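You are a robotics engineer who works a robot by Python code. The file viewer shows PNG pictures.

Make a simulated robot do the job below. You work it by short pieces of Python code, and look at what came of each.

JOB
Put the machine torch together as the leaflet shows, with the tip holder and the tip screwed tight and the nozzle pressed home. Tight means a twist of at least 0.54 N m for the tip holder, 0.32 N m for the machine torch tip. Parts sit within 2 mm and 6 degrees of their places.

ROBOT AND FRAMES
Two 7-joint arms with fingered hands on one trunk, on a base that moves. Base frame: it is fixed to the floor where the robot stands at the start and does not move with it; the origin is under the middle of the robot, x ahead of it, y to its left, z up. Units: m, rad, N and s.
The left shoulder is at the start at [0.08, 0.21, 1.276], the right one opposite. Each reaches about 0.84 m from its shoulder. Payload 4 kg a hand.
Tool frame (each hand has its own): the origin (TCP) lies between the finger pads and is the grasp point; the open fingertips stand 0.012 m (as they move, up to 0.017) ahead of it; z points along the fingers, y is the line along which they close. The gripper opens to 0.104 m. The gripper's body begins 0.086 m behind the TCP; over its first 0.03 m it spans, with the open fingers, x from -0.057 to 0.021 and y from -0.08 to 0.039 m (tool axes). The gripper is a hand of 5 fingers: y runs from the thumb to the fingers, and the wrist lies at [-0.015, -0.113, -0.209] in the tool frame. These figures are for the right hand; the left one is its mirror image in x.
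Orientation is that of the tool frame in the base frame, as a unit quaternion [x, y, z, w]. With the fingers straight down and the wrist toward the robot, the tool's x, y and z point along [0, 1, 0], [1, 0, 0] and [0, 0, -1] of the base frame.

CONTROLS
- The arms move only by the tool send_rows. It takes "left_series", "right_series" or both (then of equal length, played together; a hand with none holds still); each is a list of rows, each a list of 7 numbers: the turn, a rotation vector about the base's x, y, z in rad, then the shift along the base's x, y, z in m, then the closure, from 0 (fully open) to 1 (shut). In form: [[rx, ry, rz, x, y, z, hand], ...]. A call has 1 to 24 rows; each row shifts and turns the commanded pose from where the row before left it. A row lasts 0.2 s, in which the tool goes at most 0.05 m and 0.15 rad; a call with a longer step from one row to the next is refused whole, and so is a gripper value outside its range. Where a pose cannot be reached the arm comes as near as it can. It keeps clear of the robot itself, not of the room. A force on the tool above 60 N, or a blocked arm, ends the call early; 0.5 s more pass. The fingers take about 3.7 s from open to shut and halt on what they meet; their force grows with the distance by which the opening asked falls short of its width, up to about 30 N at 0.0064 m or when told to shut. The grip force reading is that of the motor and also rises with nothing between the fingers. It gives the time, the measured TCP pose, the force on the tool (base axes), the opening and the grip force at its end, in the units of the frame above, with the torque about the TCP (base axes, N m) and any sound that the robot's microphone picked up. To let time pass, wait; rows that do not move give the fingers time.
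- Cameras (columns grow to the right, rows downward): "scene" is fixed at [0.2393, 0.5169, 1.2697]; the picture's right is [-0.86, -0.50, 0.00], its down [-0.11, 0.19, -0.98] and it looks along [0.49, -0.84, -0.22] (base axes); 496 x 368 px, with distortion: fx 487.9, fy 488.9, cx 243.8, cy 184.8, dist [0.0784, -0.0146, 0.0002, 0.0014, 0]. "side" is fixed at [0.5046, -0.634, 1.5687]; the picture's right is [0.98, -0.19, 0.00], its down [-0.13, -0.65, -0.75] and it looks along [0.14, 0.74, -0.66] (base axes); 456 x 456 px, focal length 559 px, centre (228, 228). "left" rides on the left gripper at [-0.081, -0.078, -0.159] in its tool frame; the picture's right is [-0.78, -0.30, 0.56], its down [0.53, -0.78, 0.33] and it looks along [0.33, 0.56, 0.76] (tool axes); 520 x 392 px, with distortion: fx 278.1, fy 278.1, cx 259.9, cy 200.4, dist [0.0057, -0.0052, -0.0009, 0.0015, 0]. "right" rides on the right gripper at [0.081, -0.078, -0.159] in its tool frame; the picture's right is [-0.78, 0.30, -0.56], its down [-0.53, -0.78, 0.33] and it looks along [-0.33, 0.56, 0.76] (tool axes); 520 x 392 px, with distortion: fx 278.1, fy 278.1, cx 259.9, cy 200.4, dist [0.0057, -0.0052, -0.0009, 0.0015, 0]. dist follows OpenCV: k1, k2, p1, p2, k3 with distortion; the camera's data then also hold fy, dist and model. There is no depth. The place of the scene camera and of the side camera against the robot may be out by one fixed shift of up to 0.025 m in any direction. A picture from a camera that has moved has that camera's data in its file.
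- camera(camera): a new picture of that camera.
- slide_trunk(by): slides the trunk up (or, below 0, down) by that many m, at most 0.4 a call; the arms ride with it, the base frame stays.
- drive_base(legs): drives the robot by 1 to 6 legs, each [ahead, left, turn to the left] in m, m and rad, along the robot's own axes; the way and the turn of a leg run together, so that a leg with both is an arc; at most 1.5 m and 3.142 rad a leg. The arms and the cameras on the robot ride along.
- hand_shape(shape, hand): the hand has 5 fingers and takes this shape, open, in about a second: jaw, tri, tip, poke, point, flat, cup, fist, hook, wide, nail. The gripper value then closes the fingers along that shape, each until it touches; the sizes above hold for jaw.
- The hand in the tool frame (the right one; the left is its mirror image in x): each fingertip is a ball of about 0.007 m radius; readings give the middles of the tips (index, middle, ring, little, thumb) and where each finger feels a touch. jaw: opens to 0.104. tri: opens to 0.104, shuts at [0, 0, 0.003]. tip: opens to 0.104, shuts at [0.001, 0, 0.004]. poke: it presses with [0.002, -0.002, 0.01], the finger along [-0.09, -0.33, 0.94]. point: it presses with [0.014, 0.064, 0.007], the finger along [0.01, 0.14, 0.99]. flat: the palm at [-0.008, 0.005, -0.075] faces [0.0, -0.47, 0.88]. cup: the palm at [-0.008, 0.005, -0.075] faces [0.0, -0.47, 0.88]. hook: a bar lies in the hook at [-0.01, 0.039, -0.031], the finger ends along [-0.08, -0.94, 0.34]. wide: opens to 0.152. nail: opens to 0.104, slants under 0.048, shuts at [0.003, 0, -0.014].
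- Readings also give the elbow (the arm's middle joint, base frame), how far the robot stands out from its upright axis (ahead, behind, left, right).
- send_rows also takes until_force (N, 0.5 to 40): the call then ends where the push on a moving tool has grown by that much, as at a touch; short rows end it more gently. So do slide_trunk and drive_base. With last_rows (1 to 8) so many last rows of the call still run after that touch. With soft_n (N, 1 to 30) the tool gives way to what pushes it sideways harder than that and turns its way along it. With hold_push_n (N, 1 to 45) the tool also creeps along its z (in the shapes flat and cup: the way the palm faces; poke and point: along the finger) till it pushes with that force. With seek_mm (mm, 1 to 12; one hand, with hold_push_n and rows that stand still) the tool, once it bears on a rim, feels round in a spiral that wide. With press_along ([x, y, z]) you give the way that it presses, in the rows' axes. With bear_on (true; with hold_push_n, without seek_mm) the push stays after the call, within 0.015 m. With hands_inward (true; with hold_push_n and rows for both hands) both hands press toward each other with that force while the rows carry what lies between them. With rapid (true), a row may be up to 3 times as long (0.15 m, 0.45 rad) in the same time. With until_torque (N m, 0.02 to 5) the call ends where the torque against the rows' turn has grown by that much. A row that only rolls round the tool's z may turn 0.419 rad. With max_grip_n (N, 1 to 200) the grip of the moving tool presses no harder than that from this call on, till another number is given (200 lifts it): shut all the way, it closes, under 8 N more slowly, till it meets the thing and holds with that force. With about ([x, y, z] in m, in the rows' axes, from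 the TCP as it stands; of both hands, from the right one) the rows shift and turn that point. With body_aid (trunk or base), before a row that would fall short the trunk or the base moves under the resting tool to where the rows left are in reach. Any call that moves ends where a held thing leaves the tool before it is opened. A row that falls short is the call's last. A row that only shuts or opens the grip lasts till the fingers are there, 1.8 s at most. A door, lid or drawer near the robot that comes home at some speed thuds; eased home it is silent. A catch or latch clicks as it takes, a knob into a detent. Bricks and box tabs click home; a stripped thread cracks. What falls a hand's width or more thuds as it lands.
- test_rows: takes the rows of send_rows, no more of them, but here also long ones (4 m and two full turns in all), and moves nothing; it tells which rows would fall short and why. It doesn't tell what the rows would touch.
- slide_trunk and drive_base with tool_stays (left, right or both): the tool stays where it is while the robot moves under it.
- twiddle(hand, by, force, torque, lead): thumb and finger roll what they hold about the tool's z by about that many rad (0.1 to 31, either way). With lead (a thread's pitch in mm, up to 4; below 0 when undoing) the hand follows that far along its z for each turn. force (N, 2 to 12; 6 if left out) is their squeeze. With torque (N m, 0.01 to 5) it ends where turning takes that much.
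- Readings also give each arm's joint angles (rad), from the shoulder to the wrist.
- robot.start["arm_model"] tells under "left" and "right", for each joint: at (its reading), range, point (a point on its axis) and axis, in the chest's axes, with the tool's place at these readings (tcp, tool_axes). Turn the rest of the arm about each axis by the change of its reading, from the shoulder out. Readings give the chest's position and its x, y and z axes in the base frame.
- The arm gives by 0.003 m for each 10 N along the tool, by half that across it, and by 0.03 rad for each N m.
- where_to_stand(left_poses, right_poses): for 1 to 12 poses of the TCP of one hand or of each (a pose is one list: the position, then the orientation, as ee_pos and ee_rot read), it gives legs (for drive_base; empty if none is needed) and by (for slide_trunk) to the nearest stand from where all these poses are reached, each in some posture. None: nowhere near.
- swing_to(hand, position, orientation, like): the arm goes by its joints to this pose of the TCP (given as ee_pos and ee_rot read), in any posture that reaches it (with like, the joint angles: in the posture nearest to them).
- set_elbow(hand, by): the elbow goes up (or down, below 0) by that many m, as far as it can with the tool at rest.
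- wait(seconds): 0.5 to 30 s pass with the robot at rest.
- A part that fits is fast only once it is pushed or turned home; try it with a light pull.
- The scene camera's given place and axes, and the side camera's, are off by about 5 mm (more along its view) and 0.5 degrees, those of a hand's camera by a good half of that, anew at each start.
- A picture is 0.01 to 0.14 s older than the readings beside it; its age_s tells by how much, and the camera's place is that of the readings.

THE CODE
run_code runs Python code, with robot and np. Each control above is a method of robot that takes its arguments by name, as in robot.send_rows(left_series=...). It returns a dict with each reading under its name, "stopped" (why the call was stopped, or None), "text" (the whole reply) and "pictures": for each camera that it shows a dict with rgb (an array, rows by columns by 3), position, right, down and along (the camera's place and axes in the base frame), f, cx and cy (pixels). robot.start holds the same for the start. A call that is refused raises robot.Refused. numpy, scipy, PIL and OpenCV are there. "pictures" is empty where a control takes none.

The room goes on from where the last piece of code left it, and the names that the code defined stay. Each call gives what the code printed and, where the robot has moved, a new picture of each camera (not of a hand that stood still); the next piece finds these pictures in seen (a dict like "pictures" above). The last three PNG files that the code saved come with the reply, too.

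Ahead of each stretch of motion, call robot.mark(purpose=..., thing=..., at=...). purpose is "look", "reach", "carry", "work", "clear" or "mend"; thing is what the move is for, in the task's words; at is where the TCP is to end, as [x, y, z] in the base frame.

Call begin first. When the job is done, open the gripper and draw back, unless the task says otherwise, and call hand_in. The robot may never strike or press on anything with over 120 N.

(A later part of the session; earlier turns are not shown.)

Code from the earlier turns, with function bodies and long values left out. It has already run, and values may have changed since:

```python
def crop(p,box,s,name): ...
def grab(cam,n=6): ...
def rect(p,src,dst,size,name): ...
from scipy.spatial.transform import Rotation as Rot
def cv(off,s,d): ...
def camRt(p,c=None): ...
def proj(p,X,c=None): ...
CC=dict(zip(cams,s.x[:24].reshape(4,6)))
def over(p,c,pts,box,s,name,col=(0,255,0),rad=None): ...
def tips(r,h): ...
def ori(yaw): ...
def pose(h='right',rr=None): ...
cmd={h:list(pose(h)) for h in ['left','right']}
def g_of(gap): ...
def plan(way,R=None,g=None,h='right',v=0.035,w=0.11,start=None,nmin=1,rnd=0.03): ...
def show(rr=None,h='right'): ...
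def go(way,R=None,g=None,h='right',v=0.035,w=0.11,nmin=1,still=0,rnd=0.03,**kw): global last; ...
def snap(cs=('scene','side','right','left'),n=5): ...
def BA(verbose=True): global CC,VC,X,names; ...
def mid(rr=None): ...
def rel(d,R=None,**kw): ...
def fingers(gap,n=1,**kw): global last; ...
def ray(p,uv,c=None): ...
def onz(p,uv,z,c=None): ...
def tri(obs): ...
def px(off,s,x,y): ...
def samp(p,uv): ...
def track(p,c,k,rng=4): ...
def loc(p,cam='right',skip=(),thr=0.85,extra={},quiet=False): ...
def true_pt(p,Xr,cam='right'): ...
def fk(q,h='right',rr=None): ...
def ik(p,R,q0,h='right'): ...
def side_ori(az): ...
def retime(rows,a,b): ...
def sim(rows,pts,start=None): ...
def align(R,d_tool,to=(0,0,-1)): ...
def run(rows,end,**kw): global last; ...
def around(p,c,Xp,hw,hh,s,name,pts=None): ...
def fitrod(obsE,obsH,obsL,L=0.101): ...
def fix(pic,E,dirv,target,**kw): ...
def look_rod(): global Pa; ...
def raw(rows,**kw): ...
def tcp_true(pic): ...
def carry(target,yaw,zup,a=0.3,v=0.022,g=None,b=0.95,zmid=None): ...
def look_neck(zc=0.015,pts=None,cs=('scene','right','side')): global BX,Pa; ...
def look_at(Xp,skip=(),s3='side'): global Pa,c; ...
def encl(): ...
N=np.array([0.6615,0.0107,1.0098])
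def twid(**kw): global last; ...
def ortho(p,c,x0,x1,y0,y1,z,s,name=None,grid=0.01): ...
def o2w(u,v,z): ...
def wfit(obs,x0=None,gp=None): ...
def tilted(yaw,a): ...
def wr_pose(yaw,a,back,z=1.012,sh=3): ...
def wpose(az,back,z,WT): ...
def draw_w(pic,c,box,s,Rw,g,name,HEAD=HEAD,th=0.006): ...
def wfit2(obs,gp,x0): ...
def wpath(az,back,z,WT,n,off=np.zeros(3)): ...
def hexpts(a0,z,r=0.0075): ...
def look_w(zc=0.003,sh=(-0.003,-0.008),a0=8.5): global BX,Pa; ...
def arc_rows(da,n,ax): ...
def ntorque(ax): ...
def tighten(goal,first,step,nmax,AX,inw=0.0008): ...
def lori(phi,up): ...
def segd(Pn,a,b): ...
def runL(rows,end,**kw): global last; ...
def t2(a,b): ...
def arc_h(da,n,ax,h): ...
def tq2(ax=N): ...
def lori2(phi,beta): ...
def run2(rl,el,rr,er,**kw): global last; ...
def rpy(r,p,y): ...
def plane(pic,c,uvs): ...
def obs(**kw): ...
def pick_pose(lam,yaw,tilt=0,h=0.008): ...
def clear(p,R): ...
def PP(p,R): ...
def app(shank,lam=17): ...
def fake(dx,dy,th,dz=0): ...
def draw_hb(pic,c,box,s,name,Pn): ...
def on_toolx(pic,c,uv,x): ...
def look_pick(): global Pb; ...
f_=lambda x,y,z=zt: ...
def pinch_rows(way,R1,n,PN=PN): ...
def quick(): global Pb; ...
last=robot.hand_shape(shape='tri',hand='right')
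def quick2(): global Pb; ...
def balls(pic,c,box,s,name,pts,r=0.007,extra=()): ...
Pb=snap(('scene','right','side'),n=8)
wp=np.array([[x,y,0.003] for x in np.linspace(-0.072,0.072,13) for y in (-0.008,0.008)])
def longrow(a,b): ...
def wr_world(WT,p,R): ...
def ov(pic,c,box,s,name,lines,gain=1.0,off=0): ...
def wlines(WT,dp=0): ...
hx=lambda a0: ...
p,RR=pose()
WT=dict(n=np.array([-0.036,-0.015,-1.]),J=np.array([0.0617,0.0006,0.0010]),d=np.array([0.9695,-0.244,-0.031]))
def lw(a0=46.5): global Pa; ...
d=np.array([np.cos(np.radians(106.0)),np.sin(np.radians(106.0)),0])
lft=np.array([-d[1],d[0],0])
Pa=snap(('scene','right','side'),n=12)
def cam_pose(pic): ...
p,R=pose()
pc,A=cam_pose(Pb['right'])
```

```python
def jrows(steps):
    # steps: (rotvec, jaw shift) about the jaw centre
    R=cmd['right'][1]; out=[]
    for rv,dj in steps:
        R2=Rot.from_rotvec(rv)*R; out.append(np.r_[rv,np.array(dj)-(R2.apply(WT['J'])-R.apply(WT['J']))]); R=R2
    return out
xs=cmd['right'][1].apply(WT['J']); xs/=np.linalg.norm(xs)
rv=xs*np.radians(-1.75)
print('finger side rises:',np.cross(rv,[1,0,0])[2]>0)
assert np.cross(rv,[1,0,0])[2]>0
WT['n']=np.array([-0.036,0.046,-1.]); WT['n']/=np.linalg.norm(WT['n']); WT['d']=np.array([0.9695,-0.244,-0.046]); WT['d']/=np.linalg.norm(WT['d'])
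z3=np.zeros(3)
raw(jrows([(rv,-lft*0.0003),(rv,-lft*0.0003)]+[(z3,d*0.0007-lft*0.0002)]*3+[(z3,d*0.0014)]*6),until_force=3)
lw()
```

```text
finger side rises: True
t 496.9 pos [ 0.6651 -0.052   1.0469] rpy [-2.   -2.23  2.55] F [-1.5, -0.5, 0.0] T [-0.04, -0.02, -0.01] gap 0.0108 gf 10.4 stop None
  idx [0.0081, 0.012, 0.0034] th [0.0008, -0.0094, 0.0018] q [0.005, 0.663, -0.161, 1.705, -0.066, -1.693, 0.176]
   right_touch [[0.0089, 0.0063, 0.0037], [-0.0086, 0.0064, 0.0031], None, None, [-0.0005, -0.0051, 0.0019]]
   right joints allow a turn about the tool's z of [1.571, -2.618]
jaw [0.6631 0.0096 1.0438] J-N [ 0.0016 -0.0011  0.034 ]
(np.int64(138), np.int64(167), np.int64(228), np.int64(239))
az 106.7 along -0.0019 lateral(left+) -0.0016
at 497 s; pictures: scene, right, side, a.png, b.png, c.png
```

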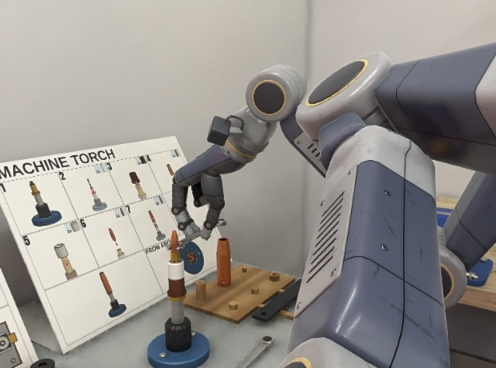

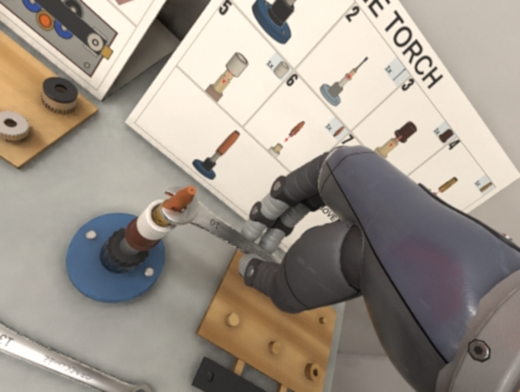

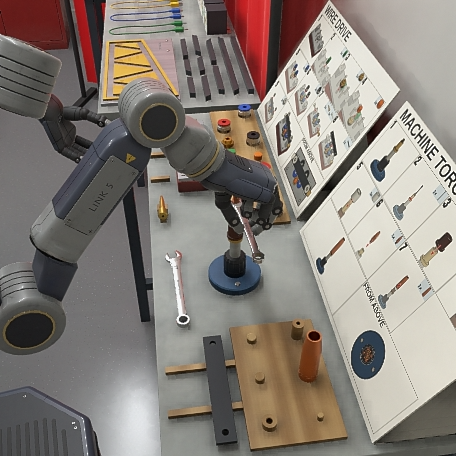

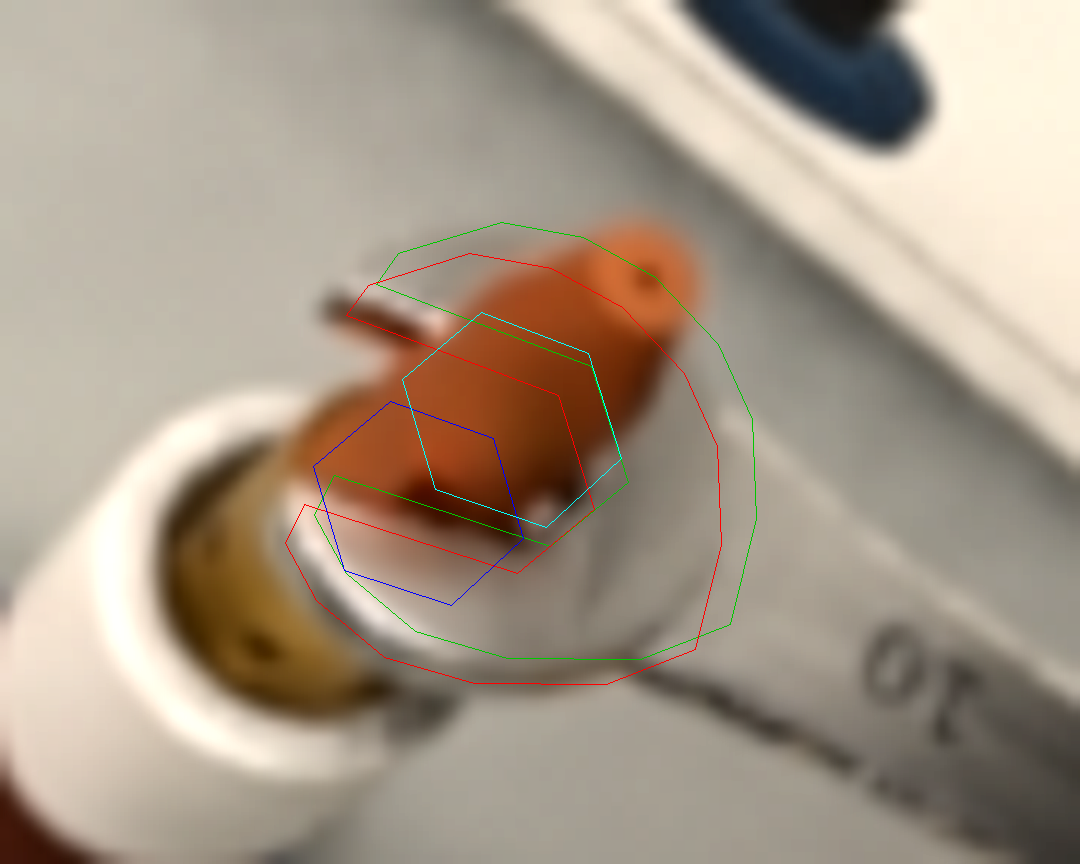

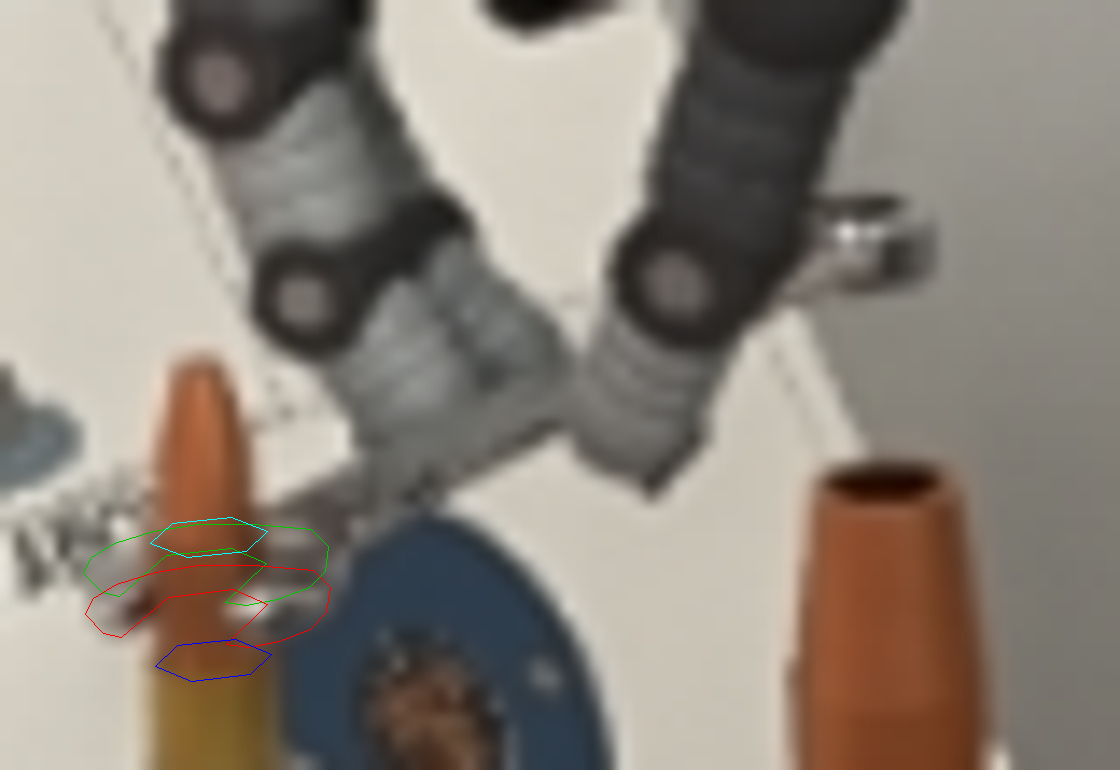

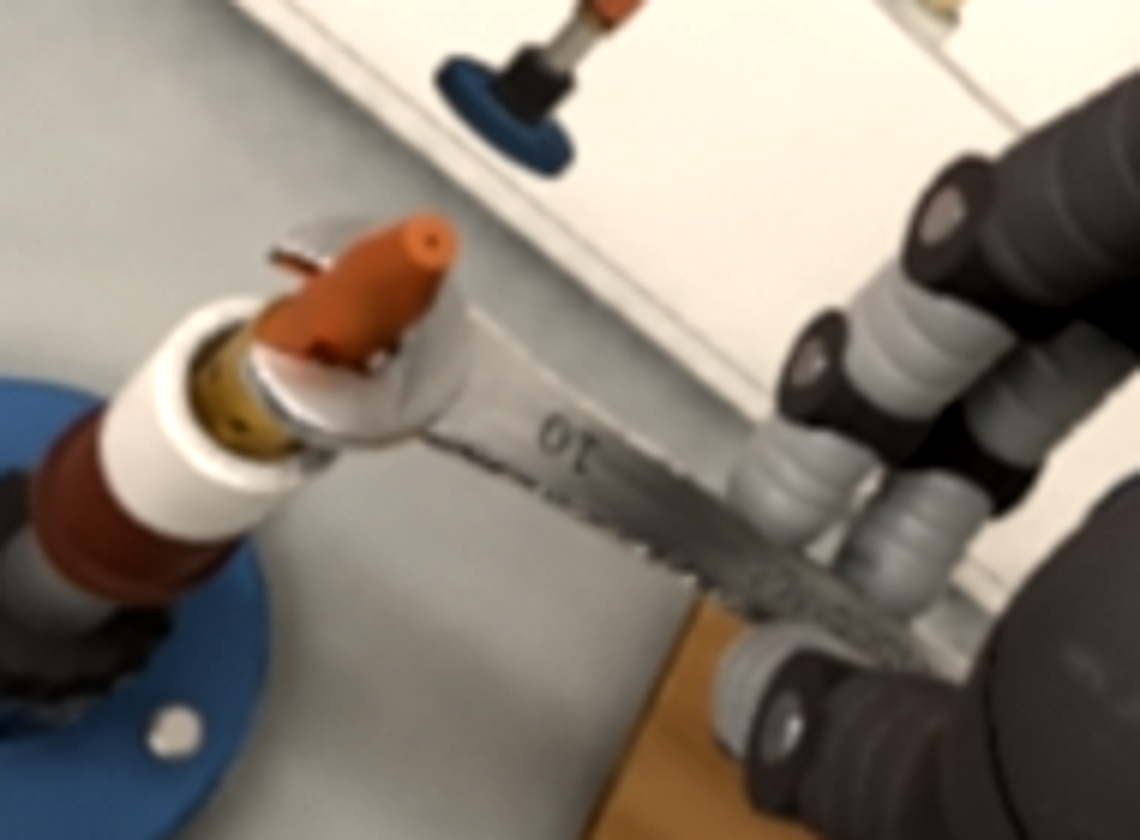

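```python
AXT=np.array([0.6612,0.0110,1.044])
def ok3():
    t=last.get('right_touch'); return bool(t) and sum(t[i] is not None for i in (0,1))>=1 and t[4] is not None
rows=arc_rows(-0.015,9,AXT); rows[0][3:]+=d*0.0006+lft*0.0005
raw(rows,until_force=7); tq=ntorque(AXT)
for i in range(3):
    if tq>0.24 or last['stopped'] or not ok3(): break
    raw(arc_rows(-0.015,4,AXT),until_force=6); tq=ntorque(AXT)
lw()
```

```text
t 499.0 pos [ 0.6538 -0.0506  1.0471] rpy [-2.09 -2.28 -5.15] F [1.6, -2.2, 0.5] T [-0.01, -0.01, -0.03] gap 0.0115 gf 11.1 stop None
  idx [0.0081, 0.012, 0.0034] th [0.0006, -0.0093, 0.0016] q [-0.035, 0.651, -0.176, 1.73, -0.178, -1.74, 0.309]
   right_touch [[0.009, 0.007, 0.0031], [-0.0091, 0.0068, 0.0033], None, None, [0.0004, -0.0046, 0.0016]]
   right joints allow a turn about the tool's z of [1.571, -2.967]
   neck torque from F 0.115, +Tz 0.085, radial F 1.99
t 500.2 pos [ 0.6516 -0.0506  1.0462] rpy [-2.19 -2.2  -8.72] F [1.4, -1.4, 0.5] T [0.02, -0.04, 0.04] gap 0.0115 gf 11.0 stop None
  idx [0.0084, 0.0114, 0.0034] th [0.0006, -0.0093, 0.0016] q [-0.052, 0.648, -0.185, 1.735, -0.229, -1.765, 0.368]
   right_touch [[0.0088, 0.007, 0.0029], [-0.0088, 0.0073, 0.003], None, None, [-0.0002, -0.0055, 0.0028]]
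   right joints allow a turn about the tool's z of [1.396, -3.491]
   neck torque from F 0.100, +Tz 0.140, radial F 1.17
t 501.3 pos [ 0.6487 -0.0495  1.0463] rpy [ -2.06  -2.17 -11.82] F [2.3, -1.4, -0.4] T [-0.01, -0.01, 0.02] gap 0.0116 gf 10.9 stop None
  idx [0.0084, 0.0114, 0.0034] th [0.0006, -0.0093, 0.0016] q [-0.07, 0.649, -0.188, 1.731, -0.269, -1.782, 0.424]
   right_touch [[0.0082, 0.0076, 0.0031], [-0.009, 0.0065, 0.0026], None, None, [-0.0002, -0.0038, 0.0025]]
   right joints allow a turn about the tool's z of [1.396, -3.665]
   neck torque from F 0.157, +Tz 0.177, radial F 0.91
t 502.4 pos [ 0.6463 -0.0502  1.048 ] rpy [ -2.03  -2.48 -15.48] F [3.7, -0.1, 0.0] T [-0.01, -0.01, 0.07] gap 0.0116 gf 11.3 stop None
  idx [0.0089, 0.0121, 0.0038] th [0.0006, -0.0093, 0.0016] q [-0.089, 0.649, -0.195, 1.733, -0.316, -1.806, 0.48]
   right_touch [[0.0079, 0.0077, 0.0029], [-0.0091, 0.0078, 0.0034], None, None, [-0.0002, -0.0044, 0.0022]]
   right joints allow a turn about the tool's z of [1.222, -3.665]
   neck torque from F 0.228, +Tz 0.298, radial F -0.78
jaw [0.6635 0.009  1.0448] J-N [ 0.002  -0.0017  0.035 ]
(np.int64(139), np.int64(168), np.int64(229), np.int64(240))
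az 88.6 along -0.0019 lateral(left+) -0.0025
at 502 s; pictures: scene, right, side, a.png, b.png, c.png
```

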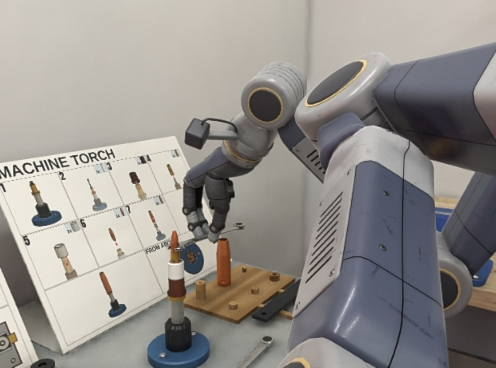

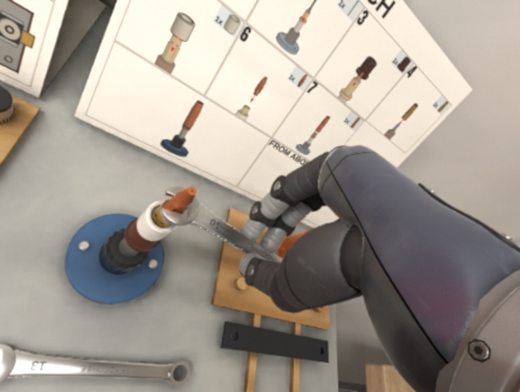

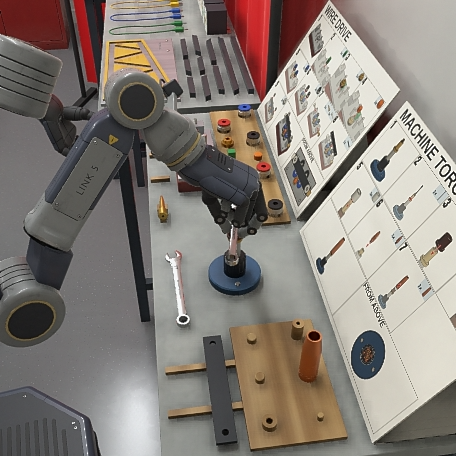

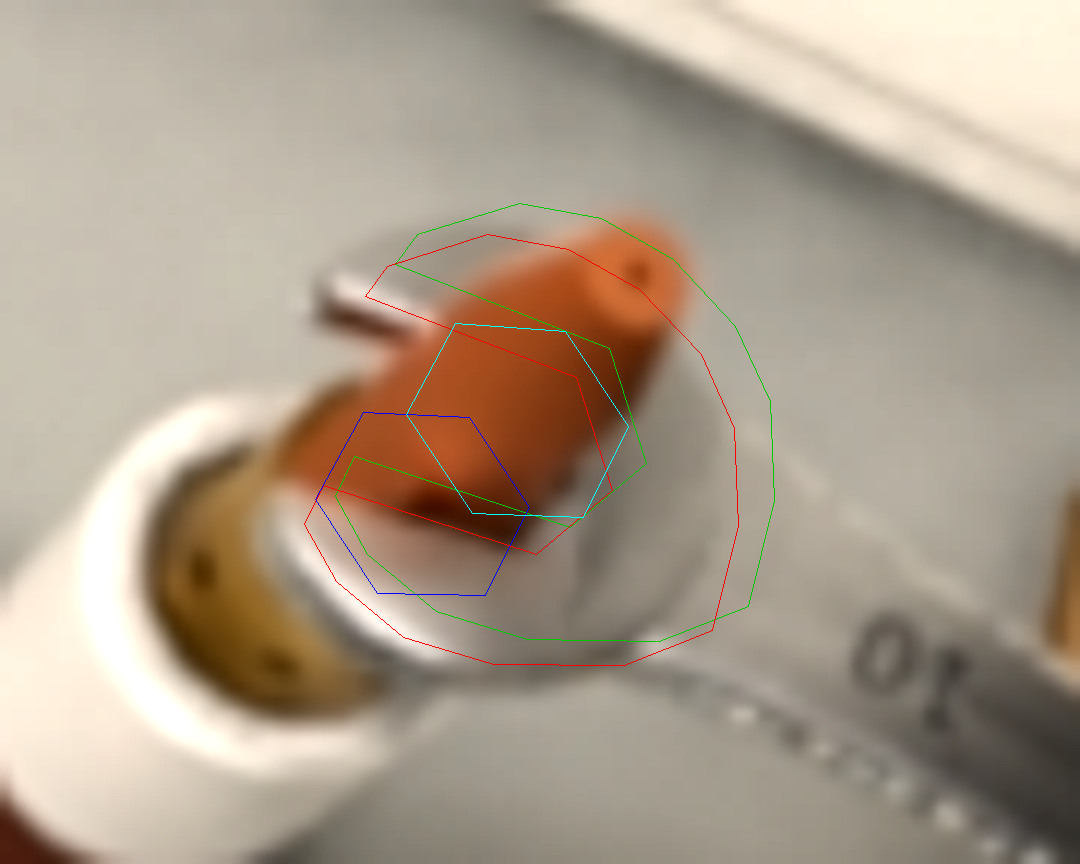

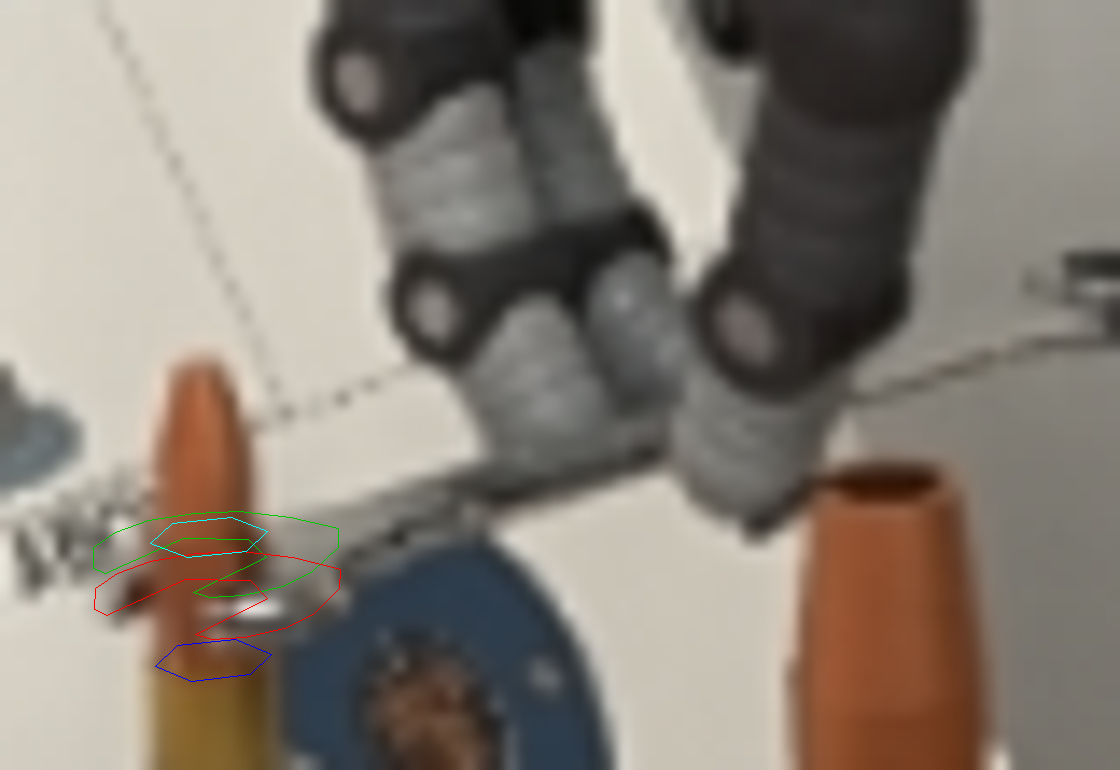

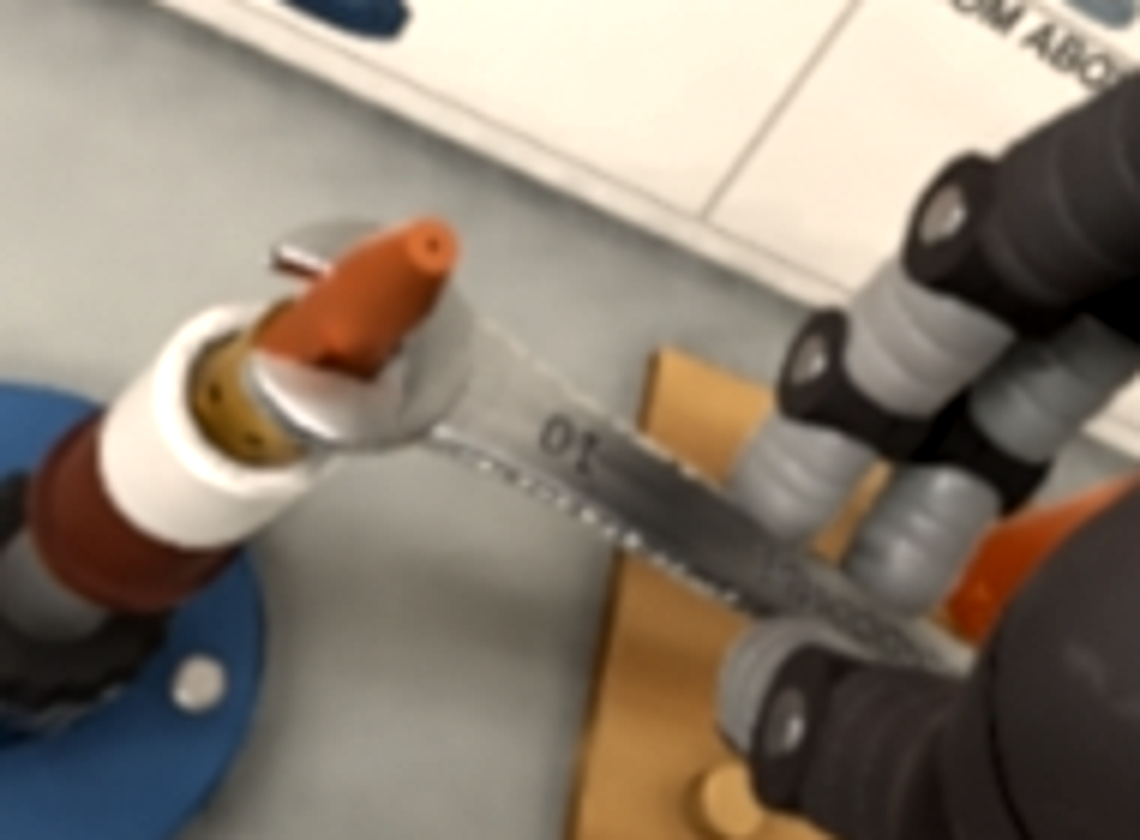

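```python
e=AXT-cmd['right'][0]; e[2]=0; e/=np.linalg.norm(e)
rows=arc_rows(-0.015,7,AXT); rows[0][3:]+=e*0.0005
raw(rows+[np.zeros(6)]*3,until_force=7); tq=ntorque(AXT)
for i in range(2):
    if tq>0.40 or last['stopped'] or not ok3() or 'sound' in last['text']: break
    raw(arc_rows(-0.015,3,AXT)+[np.zeros(6)]*3,until_force=6); tq=ntorque(AXT)
lw(28)
```

```text
t 504.6 pos [ 0.641  -0.0464  1.0474] rpy [ -2.44  -2.35 -21.3 ] F [5.2, -2.2, -0.1] T [0.02, -0.02, 0.06] gap 0.01 gf 11.3 stop None
  idx [0.0082, 0.012, 0.004] th [-0.0002, -0.0084, 0.002] q [-0.126, 0.663, -0.206, 1.716, -0.391, -1.859, 0.578]
   left_mean force [-0.02, 0.24, -0.32]
   right_mean force [4.62, -2.16, -0.38]
   right_touch [[0.0079, 0.0077, 0.0031], [-0.0098, 0.0081, 0.0047], None, None, [-0.0007, -0.0042, 0.0025]]
   right joints allow a turn about the tool's z of [1.047, -3.84]
   neck torque from F 0.309, +Tz 0.369, radial F 0.50
t 506.0 pos [ 0.6385 -0.0463  1.0486] rpy [ -2.16  -2.7  -24.03] F [5.7, -2.0, -0.9] T [-0.01, -0.08, 0.05] gap 0.0099 gf 10.9 stop None
  idx [0.0082, 0.012, 0.004] th [-0.0002, -0.0084, 0.002] q [-0.138, 0.663, -0.209, 1.714, -0.422, -1.876, 0.62]
   left_mean force [-0.19, -0.08, -0.05]
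   right_mean force [6.09, -1.66, -0.87]
   right_touch [[0.0075, 0.0081, 0.003], [-0.0098, 0.0075, 0.0041], None, None, [0.0001, -0.0042, 0.0026]]
   right joints allow a turn about the tool's z of [1.047, -3.84]
   neck torque from F 0.387, +Tz 0.437, radial F -0.70
jaw [0.6643 0.0097 1.0453] J-N [ 0.0028 -0.001   0.0355]
(np.int64(138), np.int64(171), np.int64(228), np.int64(243))
az 80.1 along -0.0007 lateral(left+) -0.0035
at 506 s; pictures: scene, right, side, a.png, b.png, c.png
```

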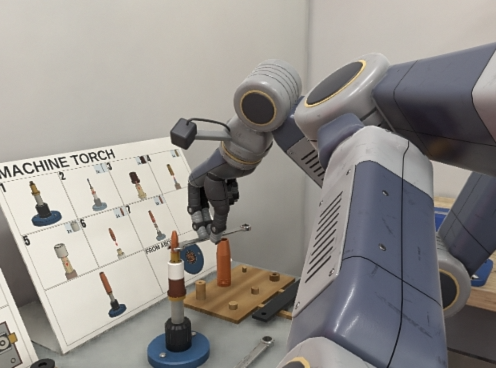

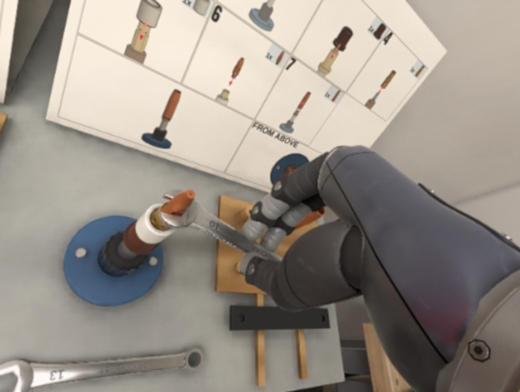

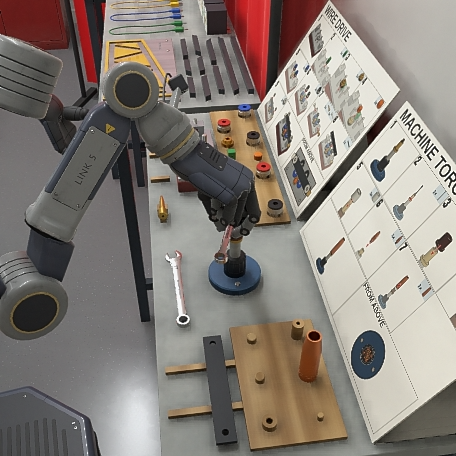

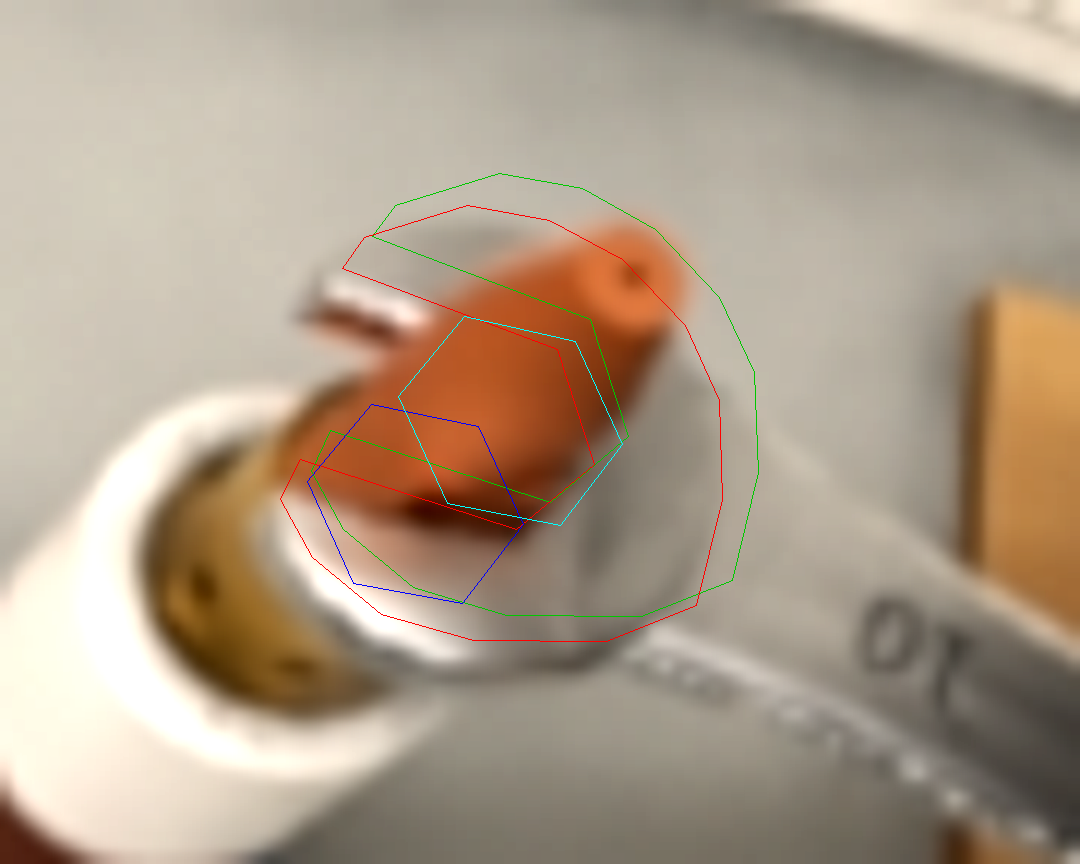

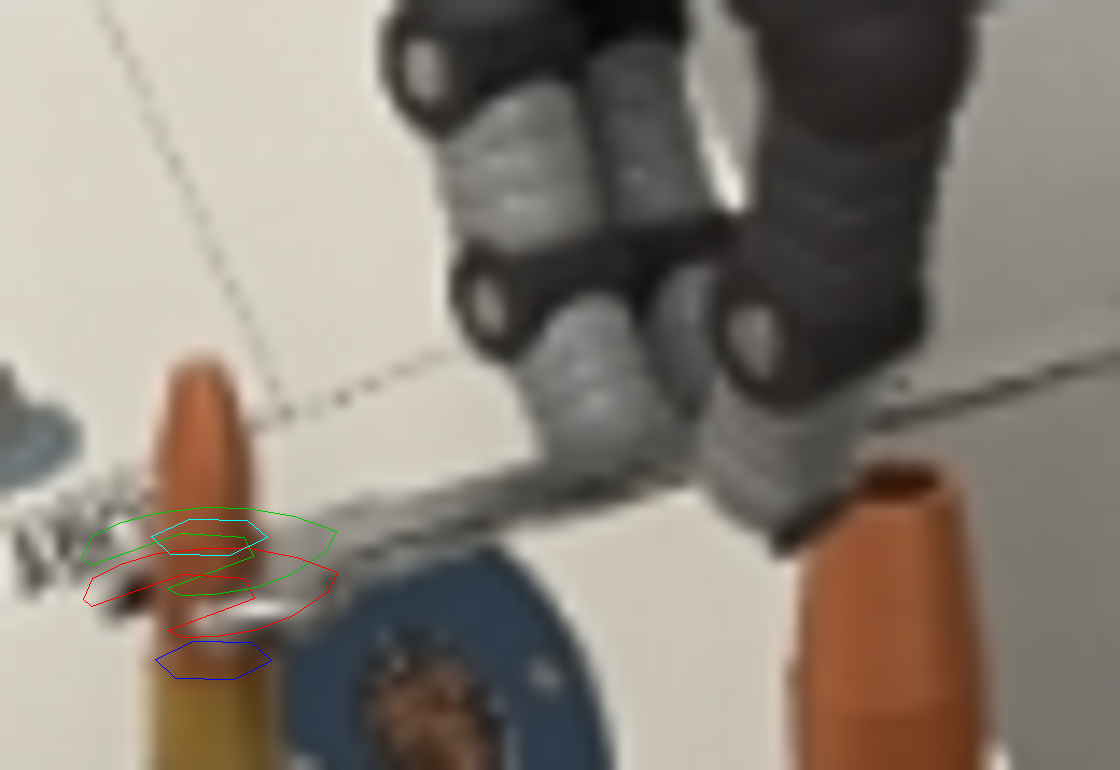

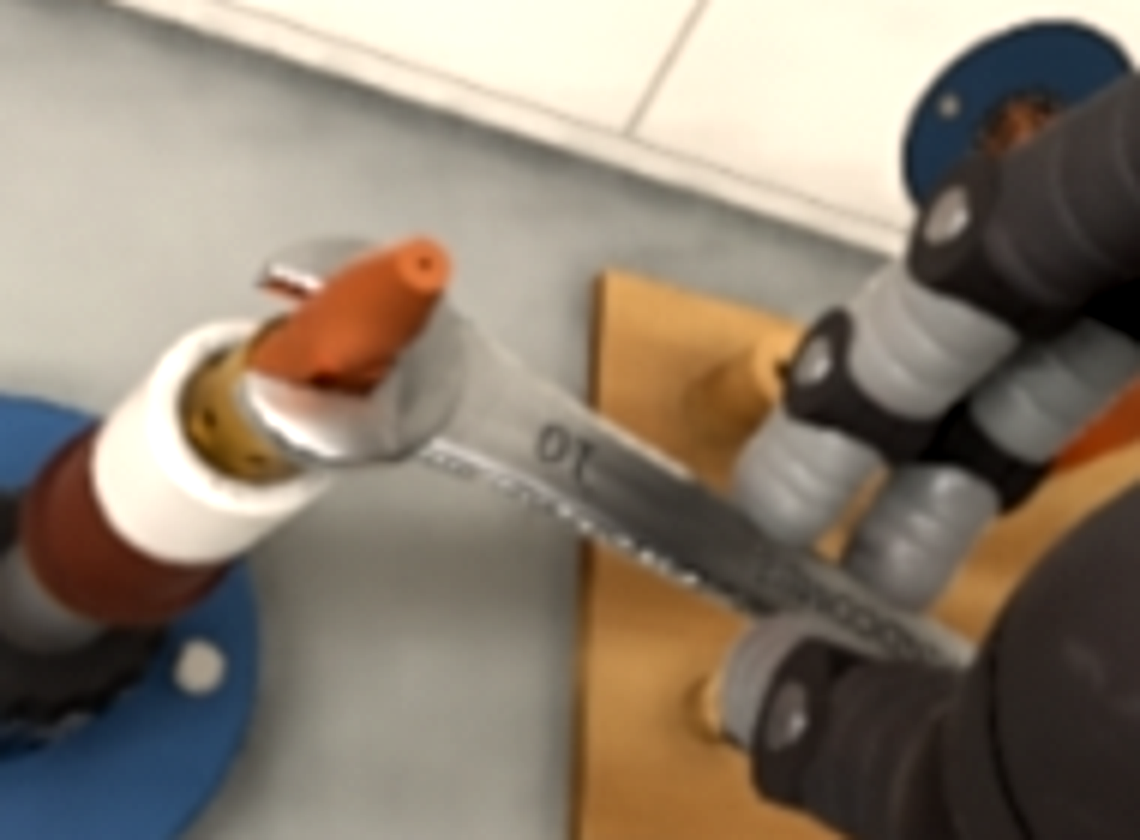

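```python
robot.mark(purpose='clear',thing='10 mm wrench off the tip',at=[0.642,-0.071,1.047])
raw(arc_rows(0.027,4,AXT)); ntorque(AXT)
azj=np.radians(86.0); d=np.array([np.cos(azj),np.sin(azj),0])
raw([np.r_[0,0,0,-d*0.003]]*7,until_force=4)
lw(26)
for yaw in (-5,-10,-15,-20):
  for r in (-3,-6):
    print(yaw,r,[(x,y,np.round([v.min() for v in clear(np.array([x,y,0.8925]),rpy(r,-1,yaw))],3).tolist()) for x in (0.750,0.758) for y in (0.040,0.048)])
```

```text
t 507.3 pos [ 0.6408 -0.0485  1.0471] rpy [ -2.15  -1.98 -17.87] F [-0.8, -0.1, -0.6] T [-0.04, -0.04, 0.01] gap 0.0097 gf 10.7 stop None
  idx [0.0082, 0.0116, 0.0029] th [0.0007, -0.0124, 0.0026] q [-0.106, 0.656, -0.195, 1.726, -0.346, -1.834, 0.518]
   right_touch [[0.0074, 0.0067, 0.0028], [-0.0097, 0.0059, 0.0037], None, None, [-0.0004, -0.0046, 0.0028]]
   right joints allow a turn about the tool's z of [1.222, -3.665]
   neck torque from F -0.046, +Tz -0.036, radial F 0.35
t 509.0 pos [ 0.6418 -0.0694  1.0486] rpy [ -2.15  -1.98 -17.94] F [0.2, 0.7, 0.0] T [-0.03, 0.0, -0.02] gap 0.0098 gf 11.2 stop None
  idx [0.0092, 0.0106, 0.0037] th [0.0001, -0.011, 0.0024] q [-0.066, 0.641, -0.178, 1.758, -0.33, -1.831, 0.469]
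   right_touch [[0.0082, 0.0068, 0.0035], [-0.0093, 0.0066, 0.0043], None, None, [0.0004, -0.0053, 0.0035]]
   right joints allow a turn about the tool's z of [1.396, -3.665]
jaw [ 0.6615 -0.011   1.0453] J-N [-0.     -0.0217  0.0355]
(np.int64(106), np.int64(155), np.int64(196), np.int64(227))
az 86.2 along -0.0219 lateral(left+) -0.0019
-5 -3 [(0.75, 0.04, [-0.016, 0.021]), (0.75, 0.048, [-0.009, 0.021]), (0.758, 0.04, [-0.012, 0.014]), (0.758, 0.048, [-0.005, 0.014])]
-5 -6 [(0.75, 0.04, [-0.008, 0.02]), (0.75, 0.048, [-0.001, 0.021]), (0.758, 0.04, [-0.005, 0.014]), (0.758, 0.048, [0.002, 0.014])]
-10 -3 [(0.75, 0.04, [-0.01, 0.02]), (0.75, 0.048, [-0.004, 0.021]), (0.758, 0.04, [-0.006, 0.014]), (0.758, 0.048, [0.001, 0.014])]
-10 -6 [(0.75, 0.04, [-0.004, 0.02]), (0.75, 0.048, [0.001, 0.02]), (0.758, 0.04, [0.001, 0.013]), (0.758, 0.048, [0.007, 0.014])]
-15 -3 [(0.75, 0.04, [-0.006, 0.021]), (0.75, 0.048, [-0.002, 0.021]), (0.758, 0.04, [-0.0, 0.014]), (0.758, 0.048, [0.005, 0.014])]
-15 -6 [(0.75, 0.04, [-0.002, 0.02]), (0.75, 0.048, [0.004, 0.02]), (0.758, 0.04, [0.005, 0.013]), (0.758, 0.048, [0.01, 0.014])]
-20 -3 [(0.75, 0.04, [-0.004, 0.021]), (0.75, 0.048, [0.002, 0.021]), (0.758, 0.04, [0.002, 0.014]), (0.758, 0.048, [0.007, 0.015])]
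-20 -6 [(0.75, 0.04, [0.002, 0.02]), (0.75, 0.048, [0.008, 0.021]), (0.758, 0.04, [0.008, 0.013]), (0.758, 0.048, [0.013, 0.014])]
at 509 s; pictures: scene, right, side, a.png, b.png, c.png
```

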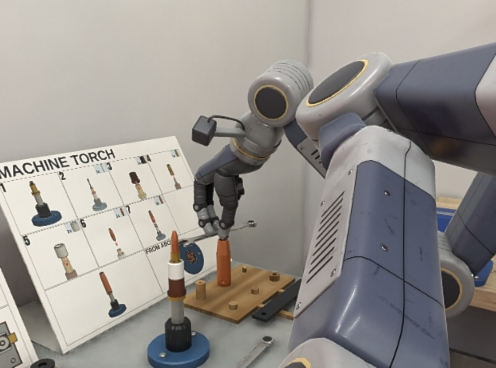

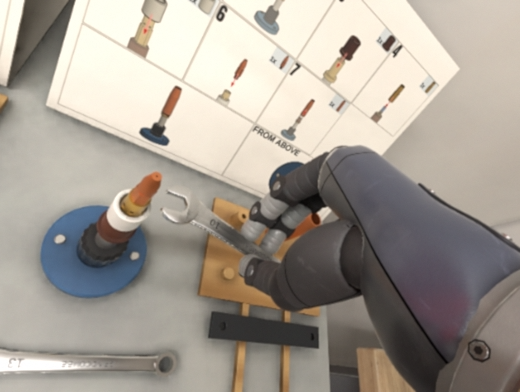

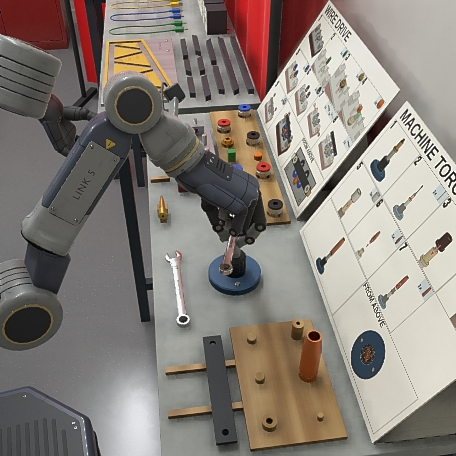

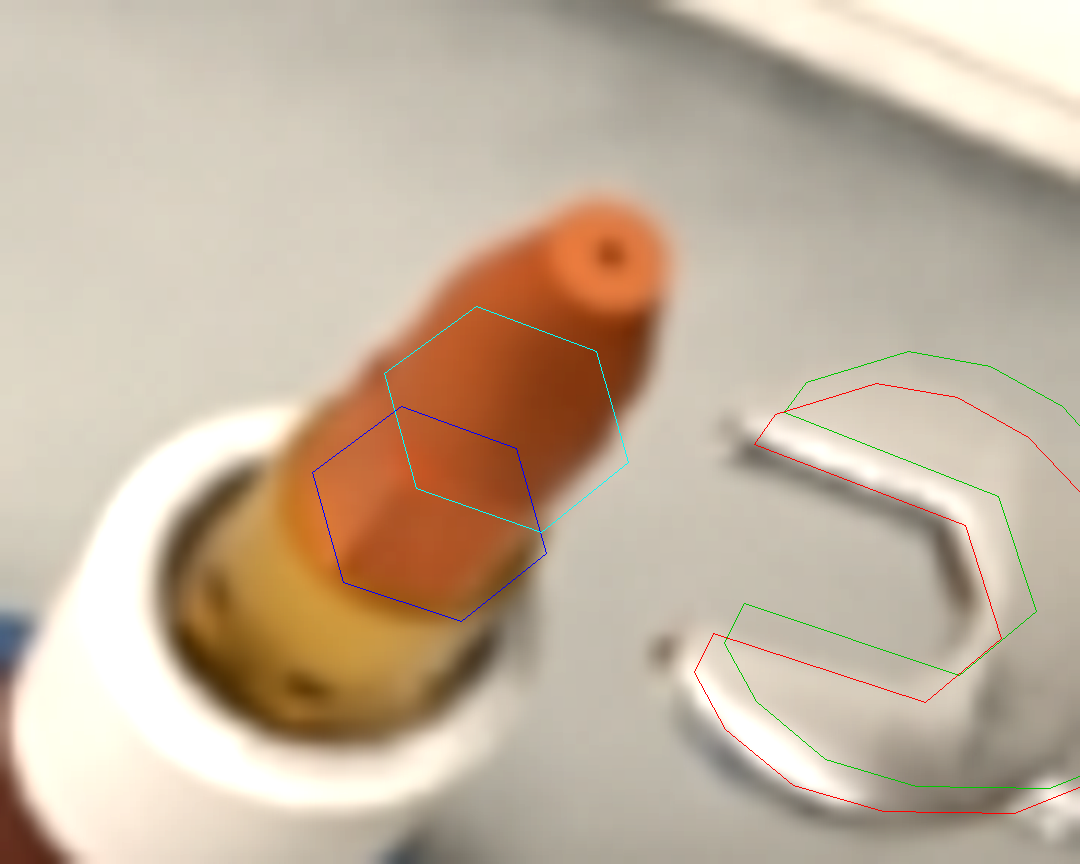

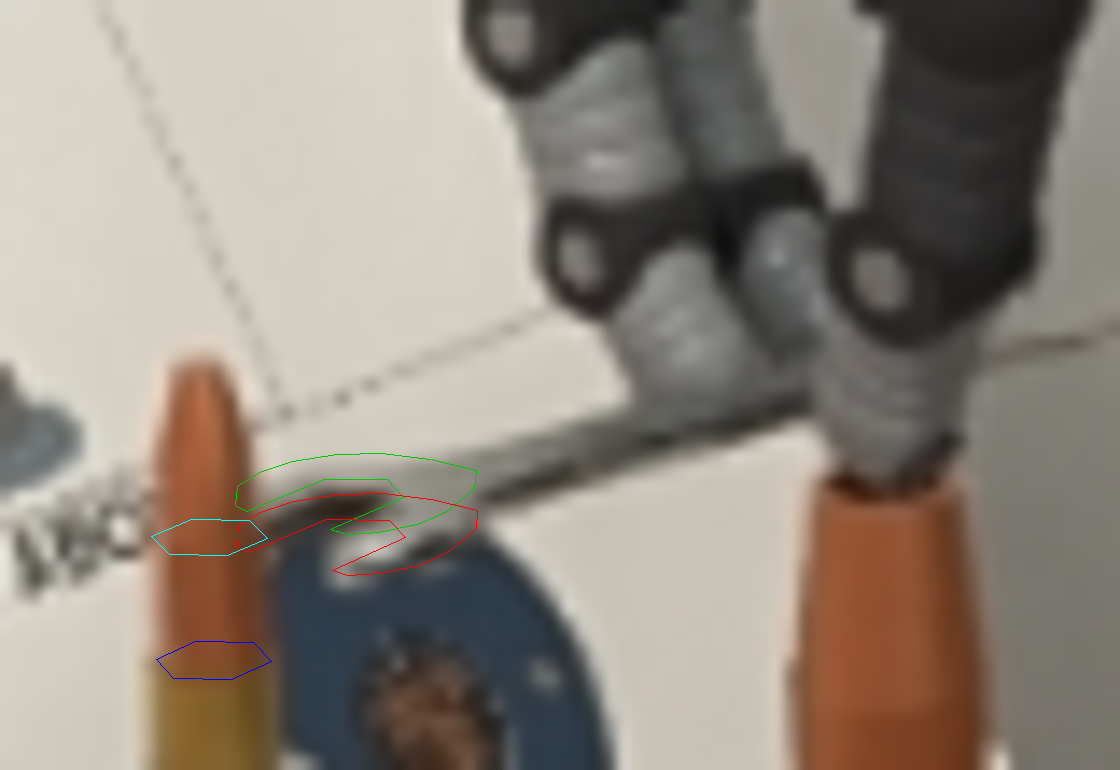

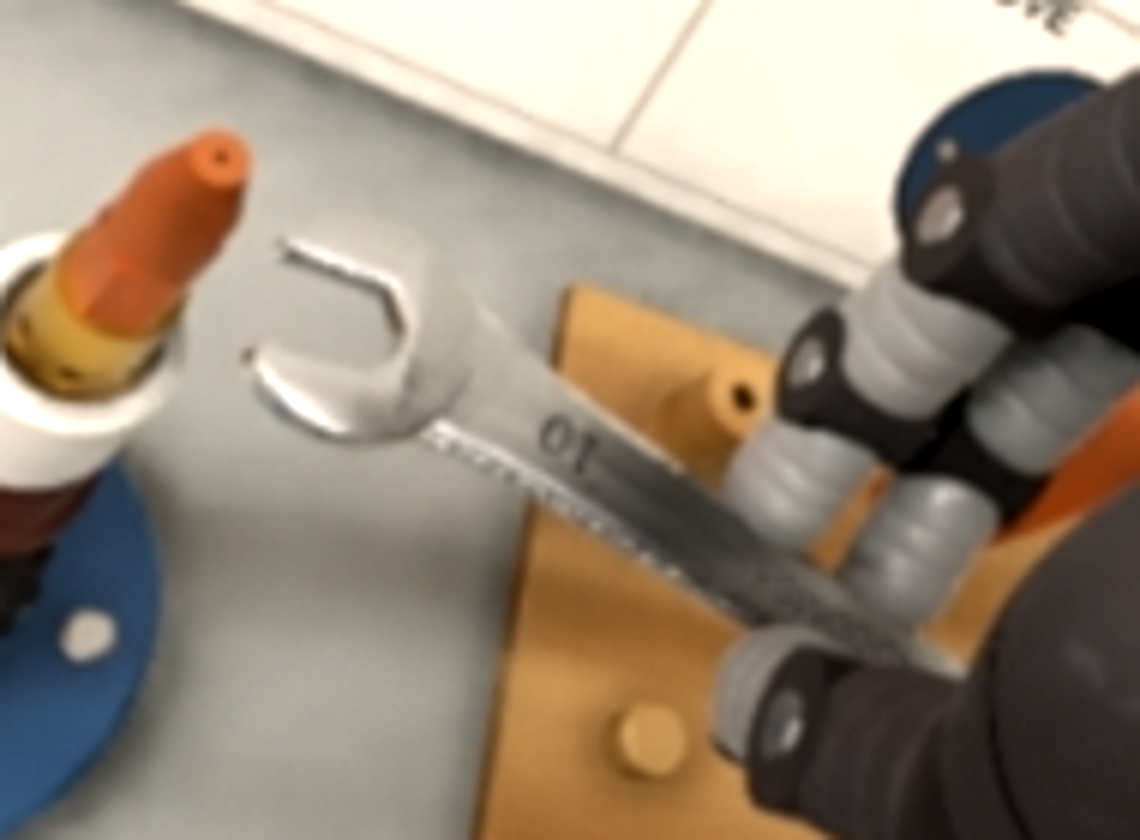

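```python
cmd['right']=list(pose())
def pathclr(rows):
    p,R=cmd['right']; cl=[]
    for r_ in rows:
        R=Rot.from_rotvec(r_[:3])*R; p=p+np.array(r_[3:6]); a,b=clear(p,R); cl.append((a.min(),b.min()))
    print(np.round(cl,3).T); return np.min(cl)
Rp=rpy(-7,0,-19); tgt=np.array([0.757,0.048,0.8925])
rows,end=plan([[0.695,-0.062,1.064],[0.752,-0.01,1.072],[0.760,0.052,1.035],[0.758,0.050,0.95],tgt+[0,0,0.012]],Rp,v=0.025,rnd=0.035)
S=sim(rows,wp); print('wrench clr',np.round(np.linalg.norm(S[:,:,:2]-N[:2],axis=2).min(1),3))
m=pathclr(rows); print(robot.test_rows(right_series=rows)['text'])
assert m>0.010
robot.mark(purpose='carry',thing='10 mm wrench back to its place',at=list(map(float,tgt)))
run(rows,end); quick2()
```

```text
wrench clr [0.009 0.018 0.032 0.046 0.058 0.07  0.078 0.08  0.077 0.073 0.072 0.071 0.071 0.071 0.071 0.07  0.07 ]
[[0.058 0.05  0.041 0.031 0.023 0.021 0.026 0.034 0.044 0.055 0.045 0.029 0.019 0.015 0.015 0.014 0.014]
 [0.182 0.173 0.161 0.149 0.136 0.123 0.111 0.1   0.091 0.081 0.069 0.058 0.048 0.038 0.031 0.024 0.019]]
every row is in reach
right fingertips at the last pose, as now bent (base frame): [[0.769, 0.053, 0.899], [0.763, 0.036, 0.9], [0.746, 0.034, 0.971], [0.741, 0.024, 0.978], [0.745, 0.052, 0.9]]
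t 513.0 pos [0.7552 0.0487 0.903 ] rpy [ -6.99  -0.51 -18.89] F [0.2, -0.4, -0.6] T [0.01, 0.01, -0.01] gap 0.0094 gf 11.1 stop None
  idx [0.0092, 0.0106, 0.0037] th [0.0, -0.0114, 0.002] q [-0.291, 0.906, -0.22, 0.74, -0.412, -1.3, 0.901]
   right_touch [[0.0089, 0.0068, 0.0035], [-0.0083, 0.0057, 0.0043], None, None, [0.0006, -0.0048, 0.0026]]
   right joints allow a turn about the tool's z of [0.524, -1.571]
b.png (64, 299, 184, 369) 9
c.png (191, 175, 321, 295) 8
at 513 s; pictures: scene, right, side, a.png, b.png, c.png
```

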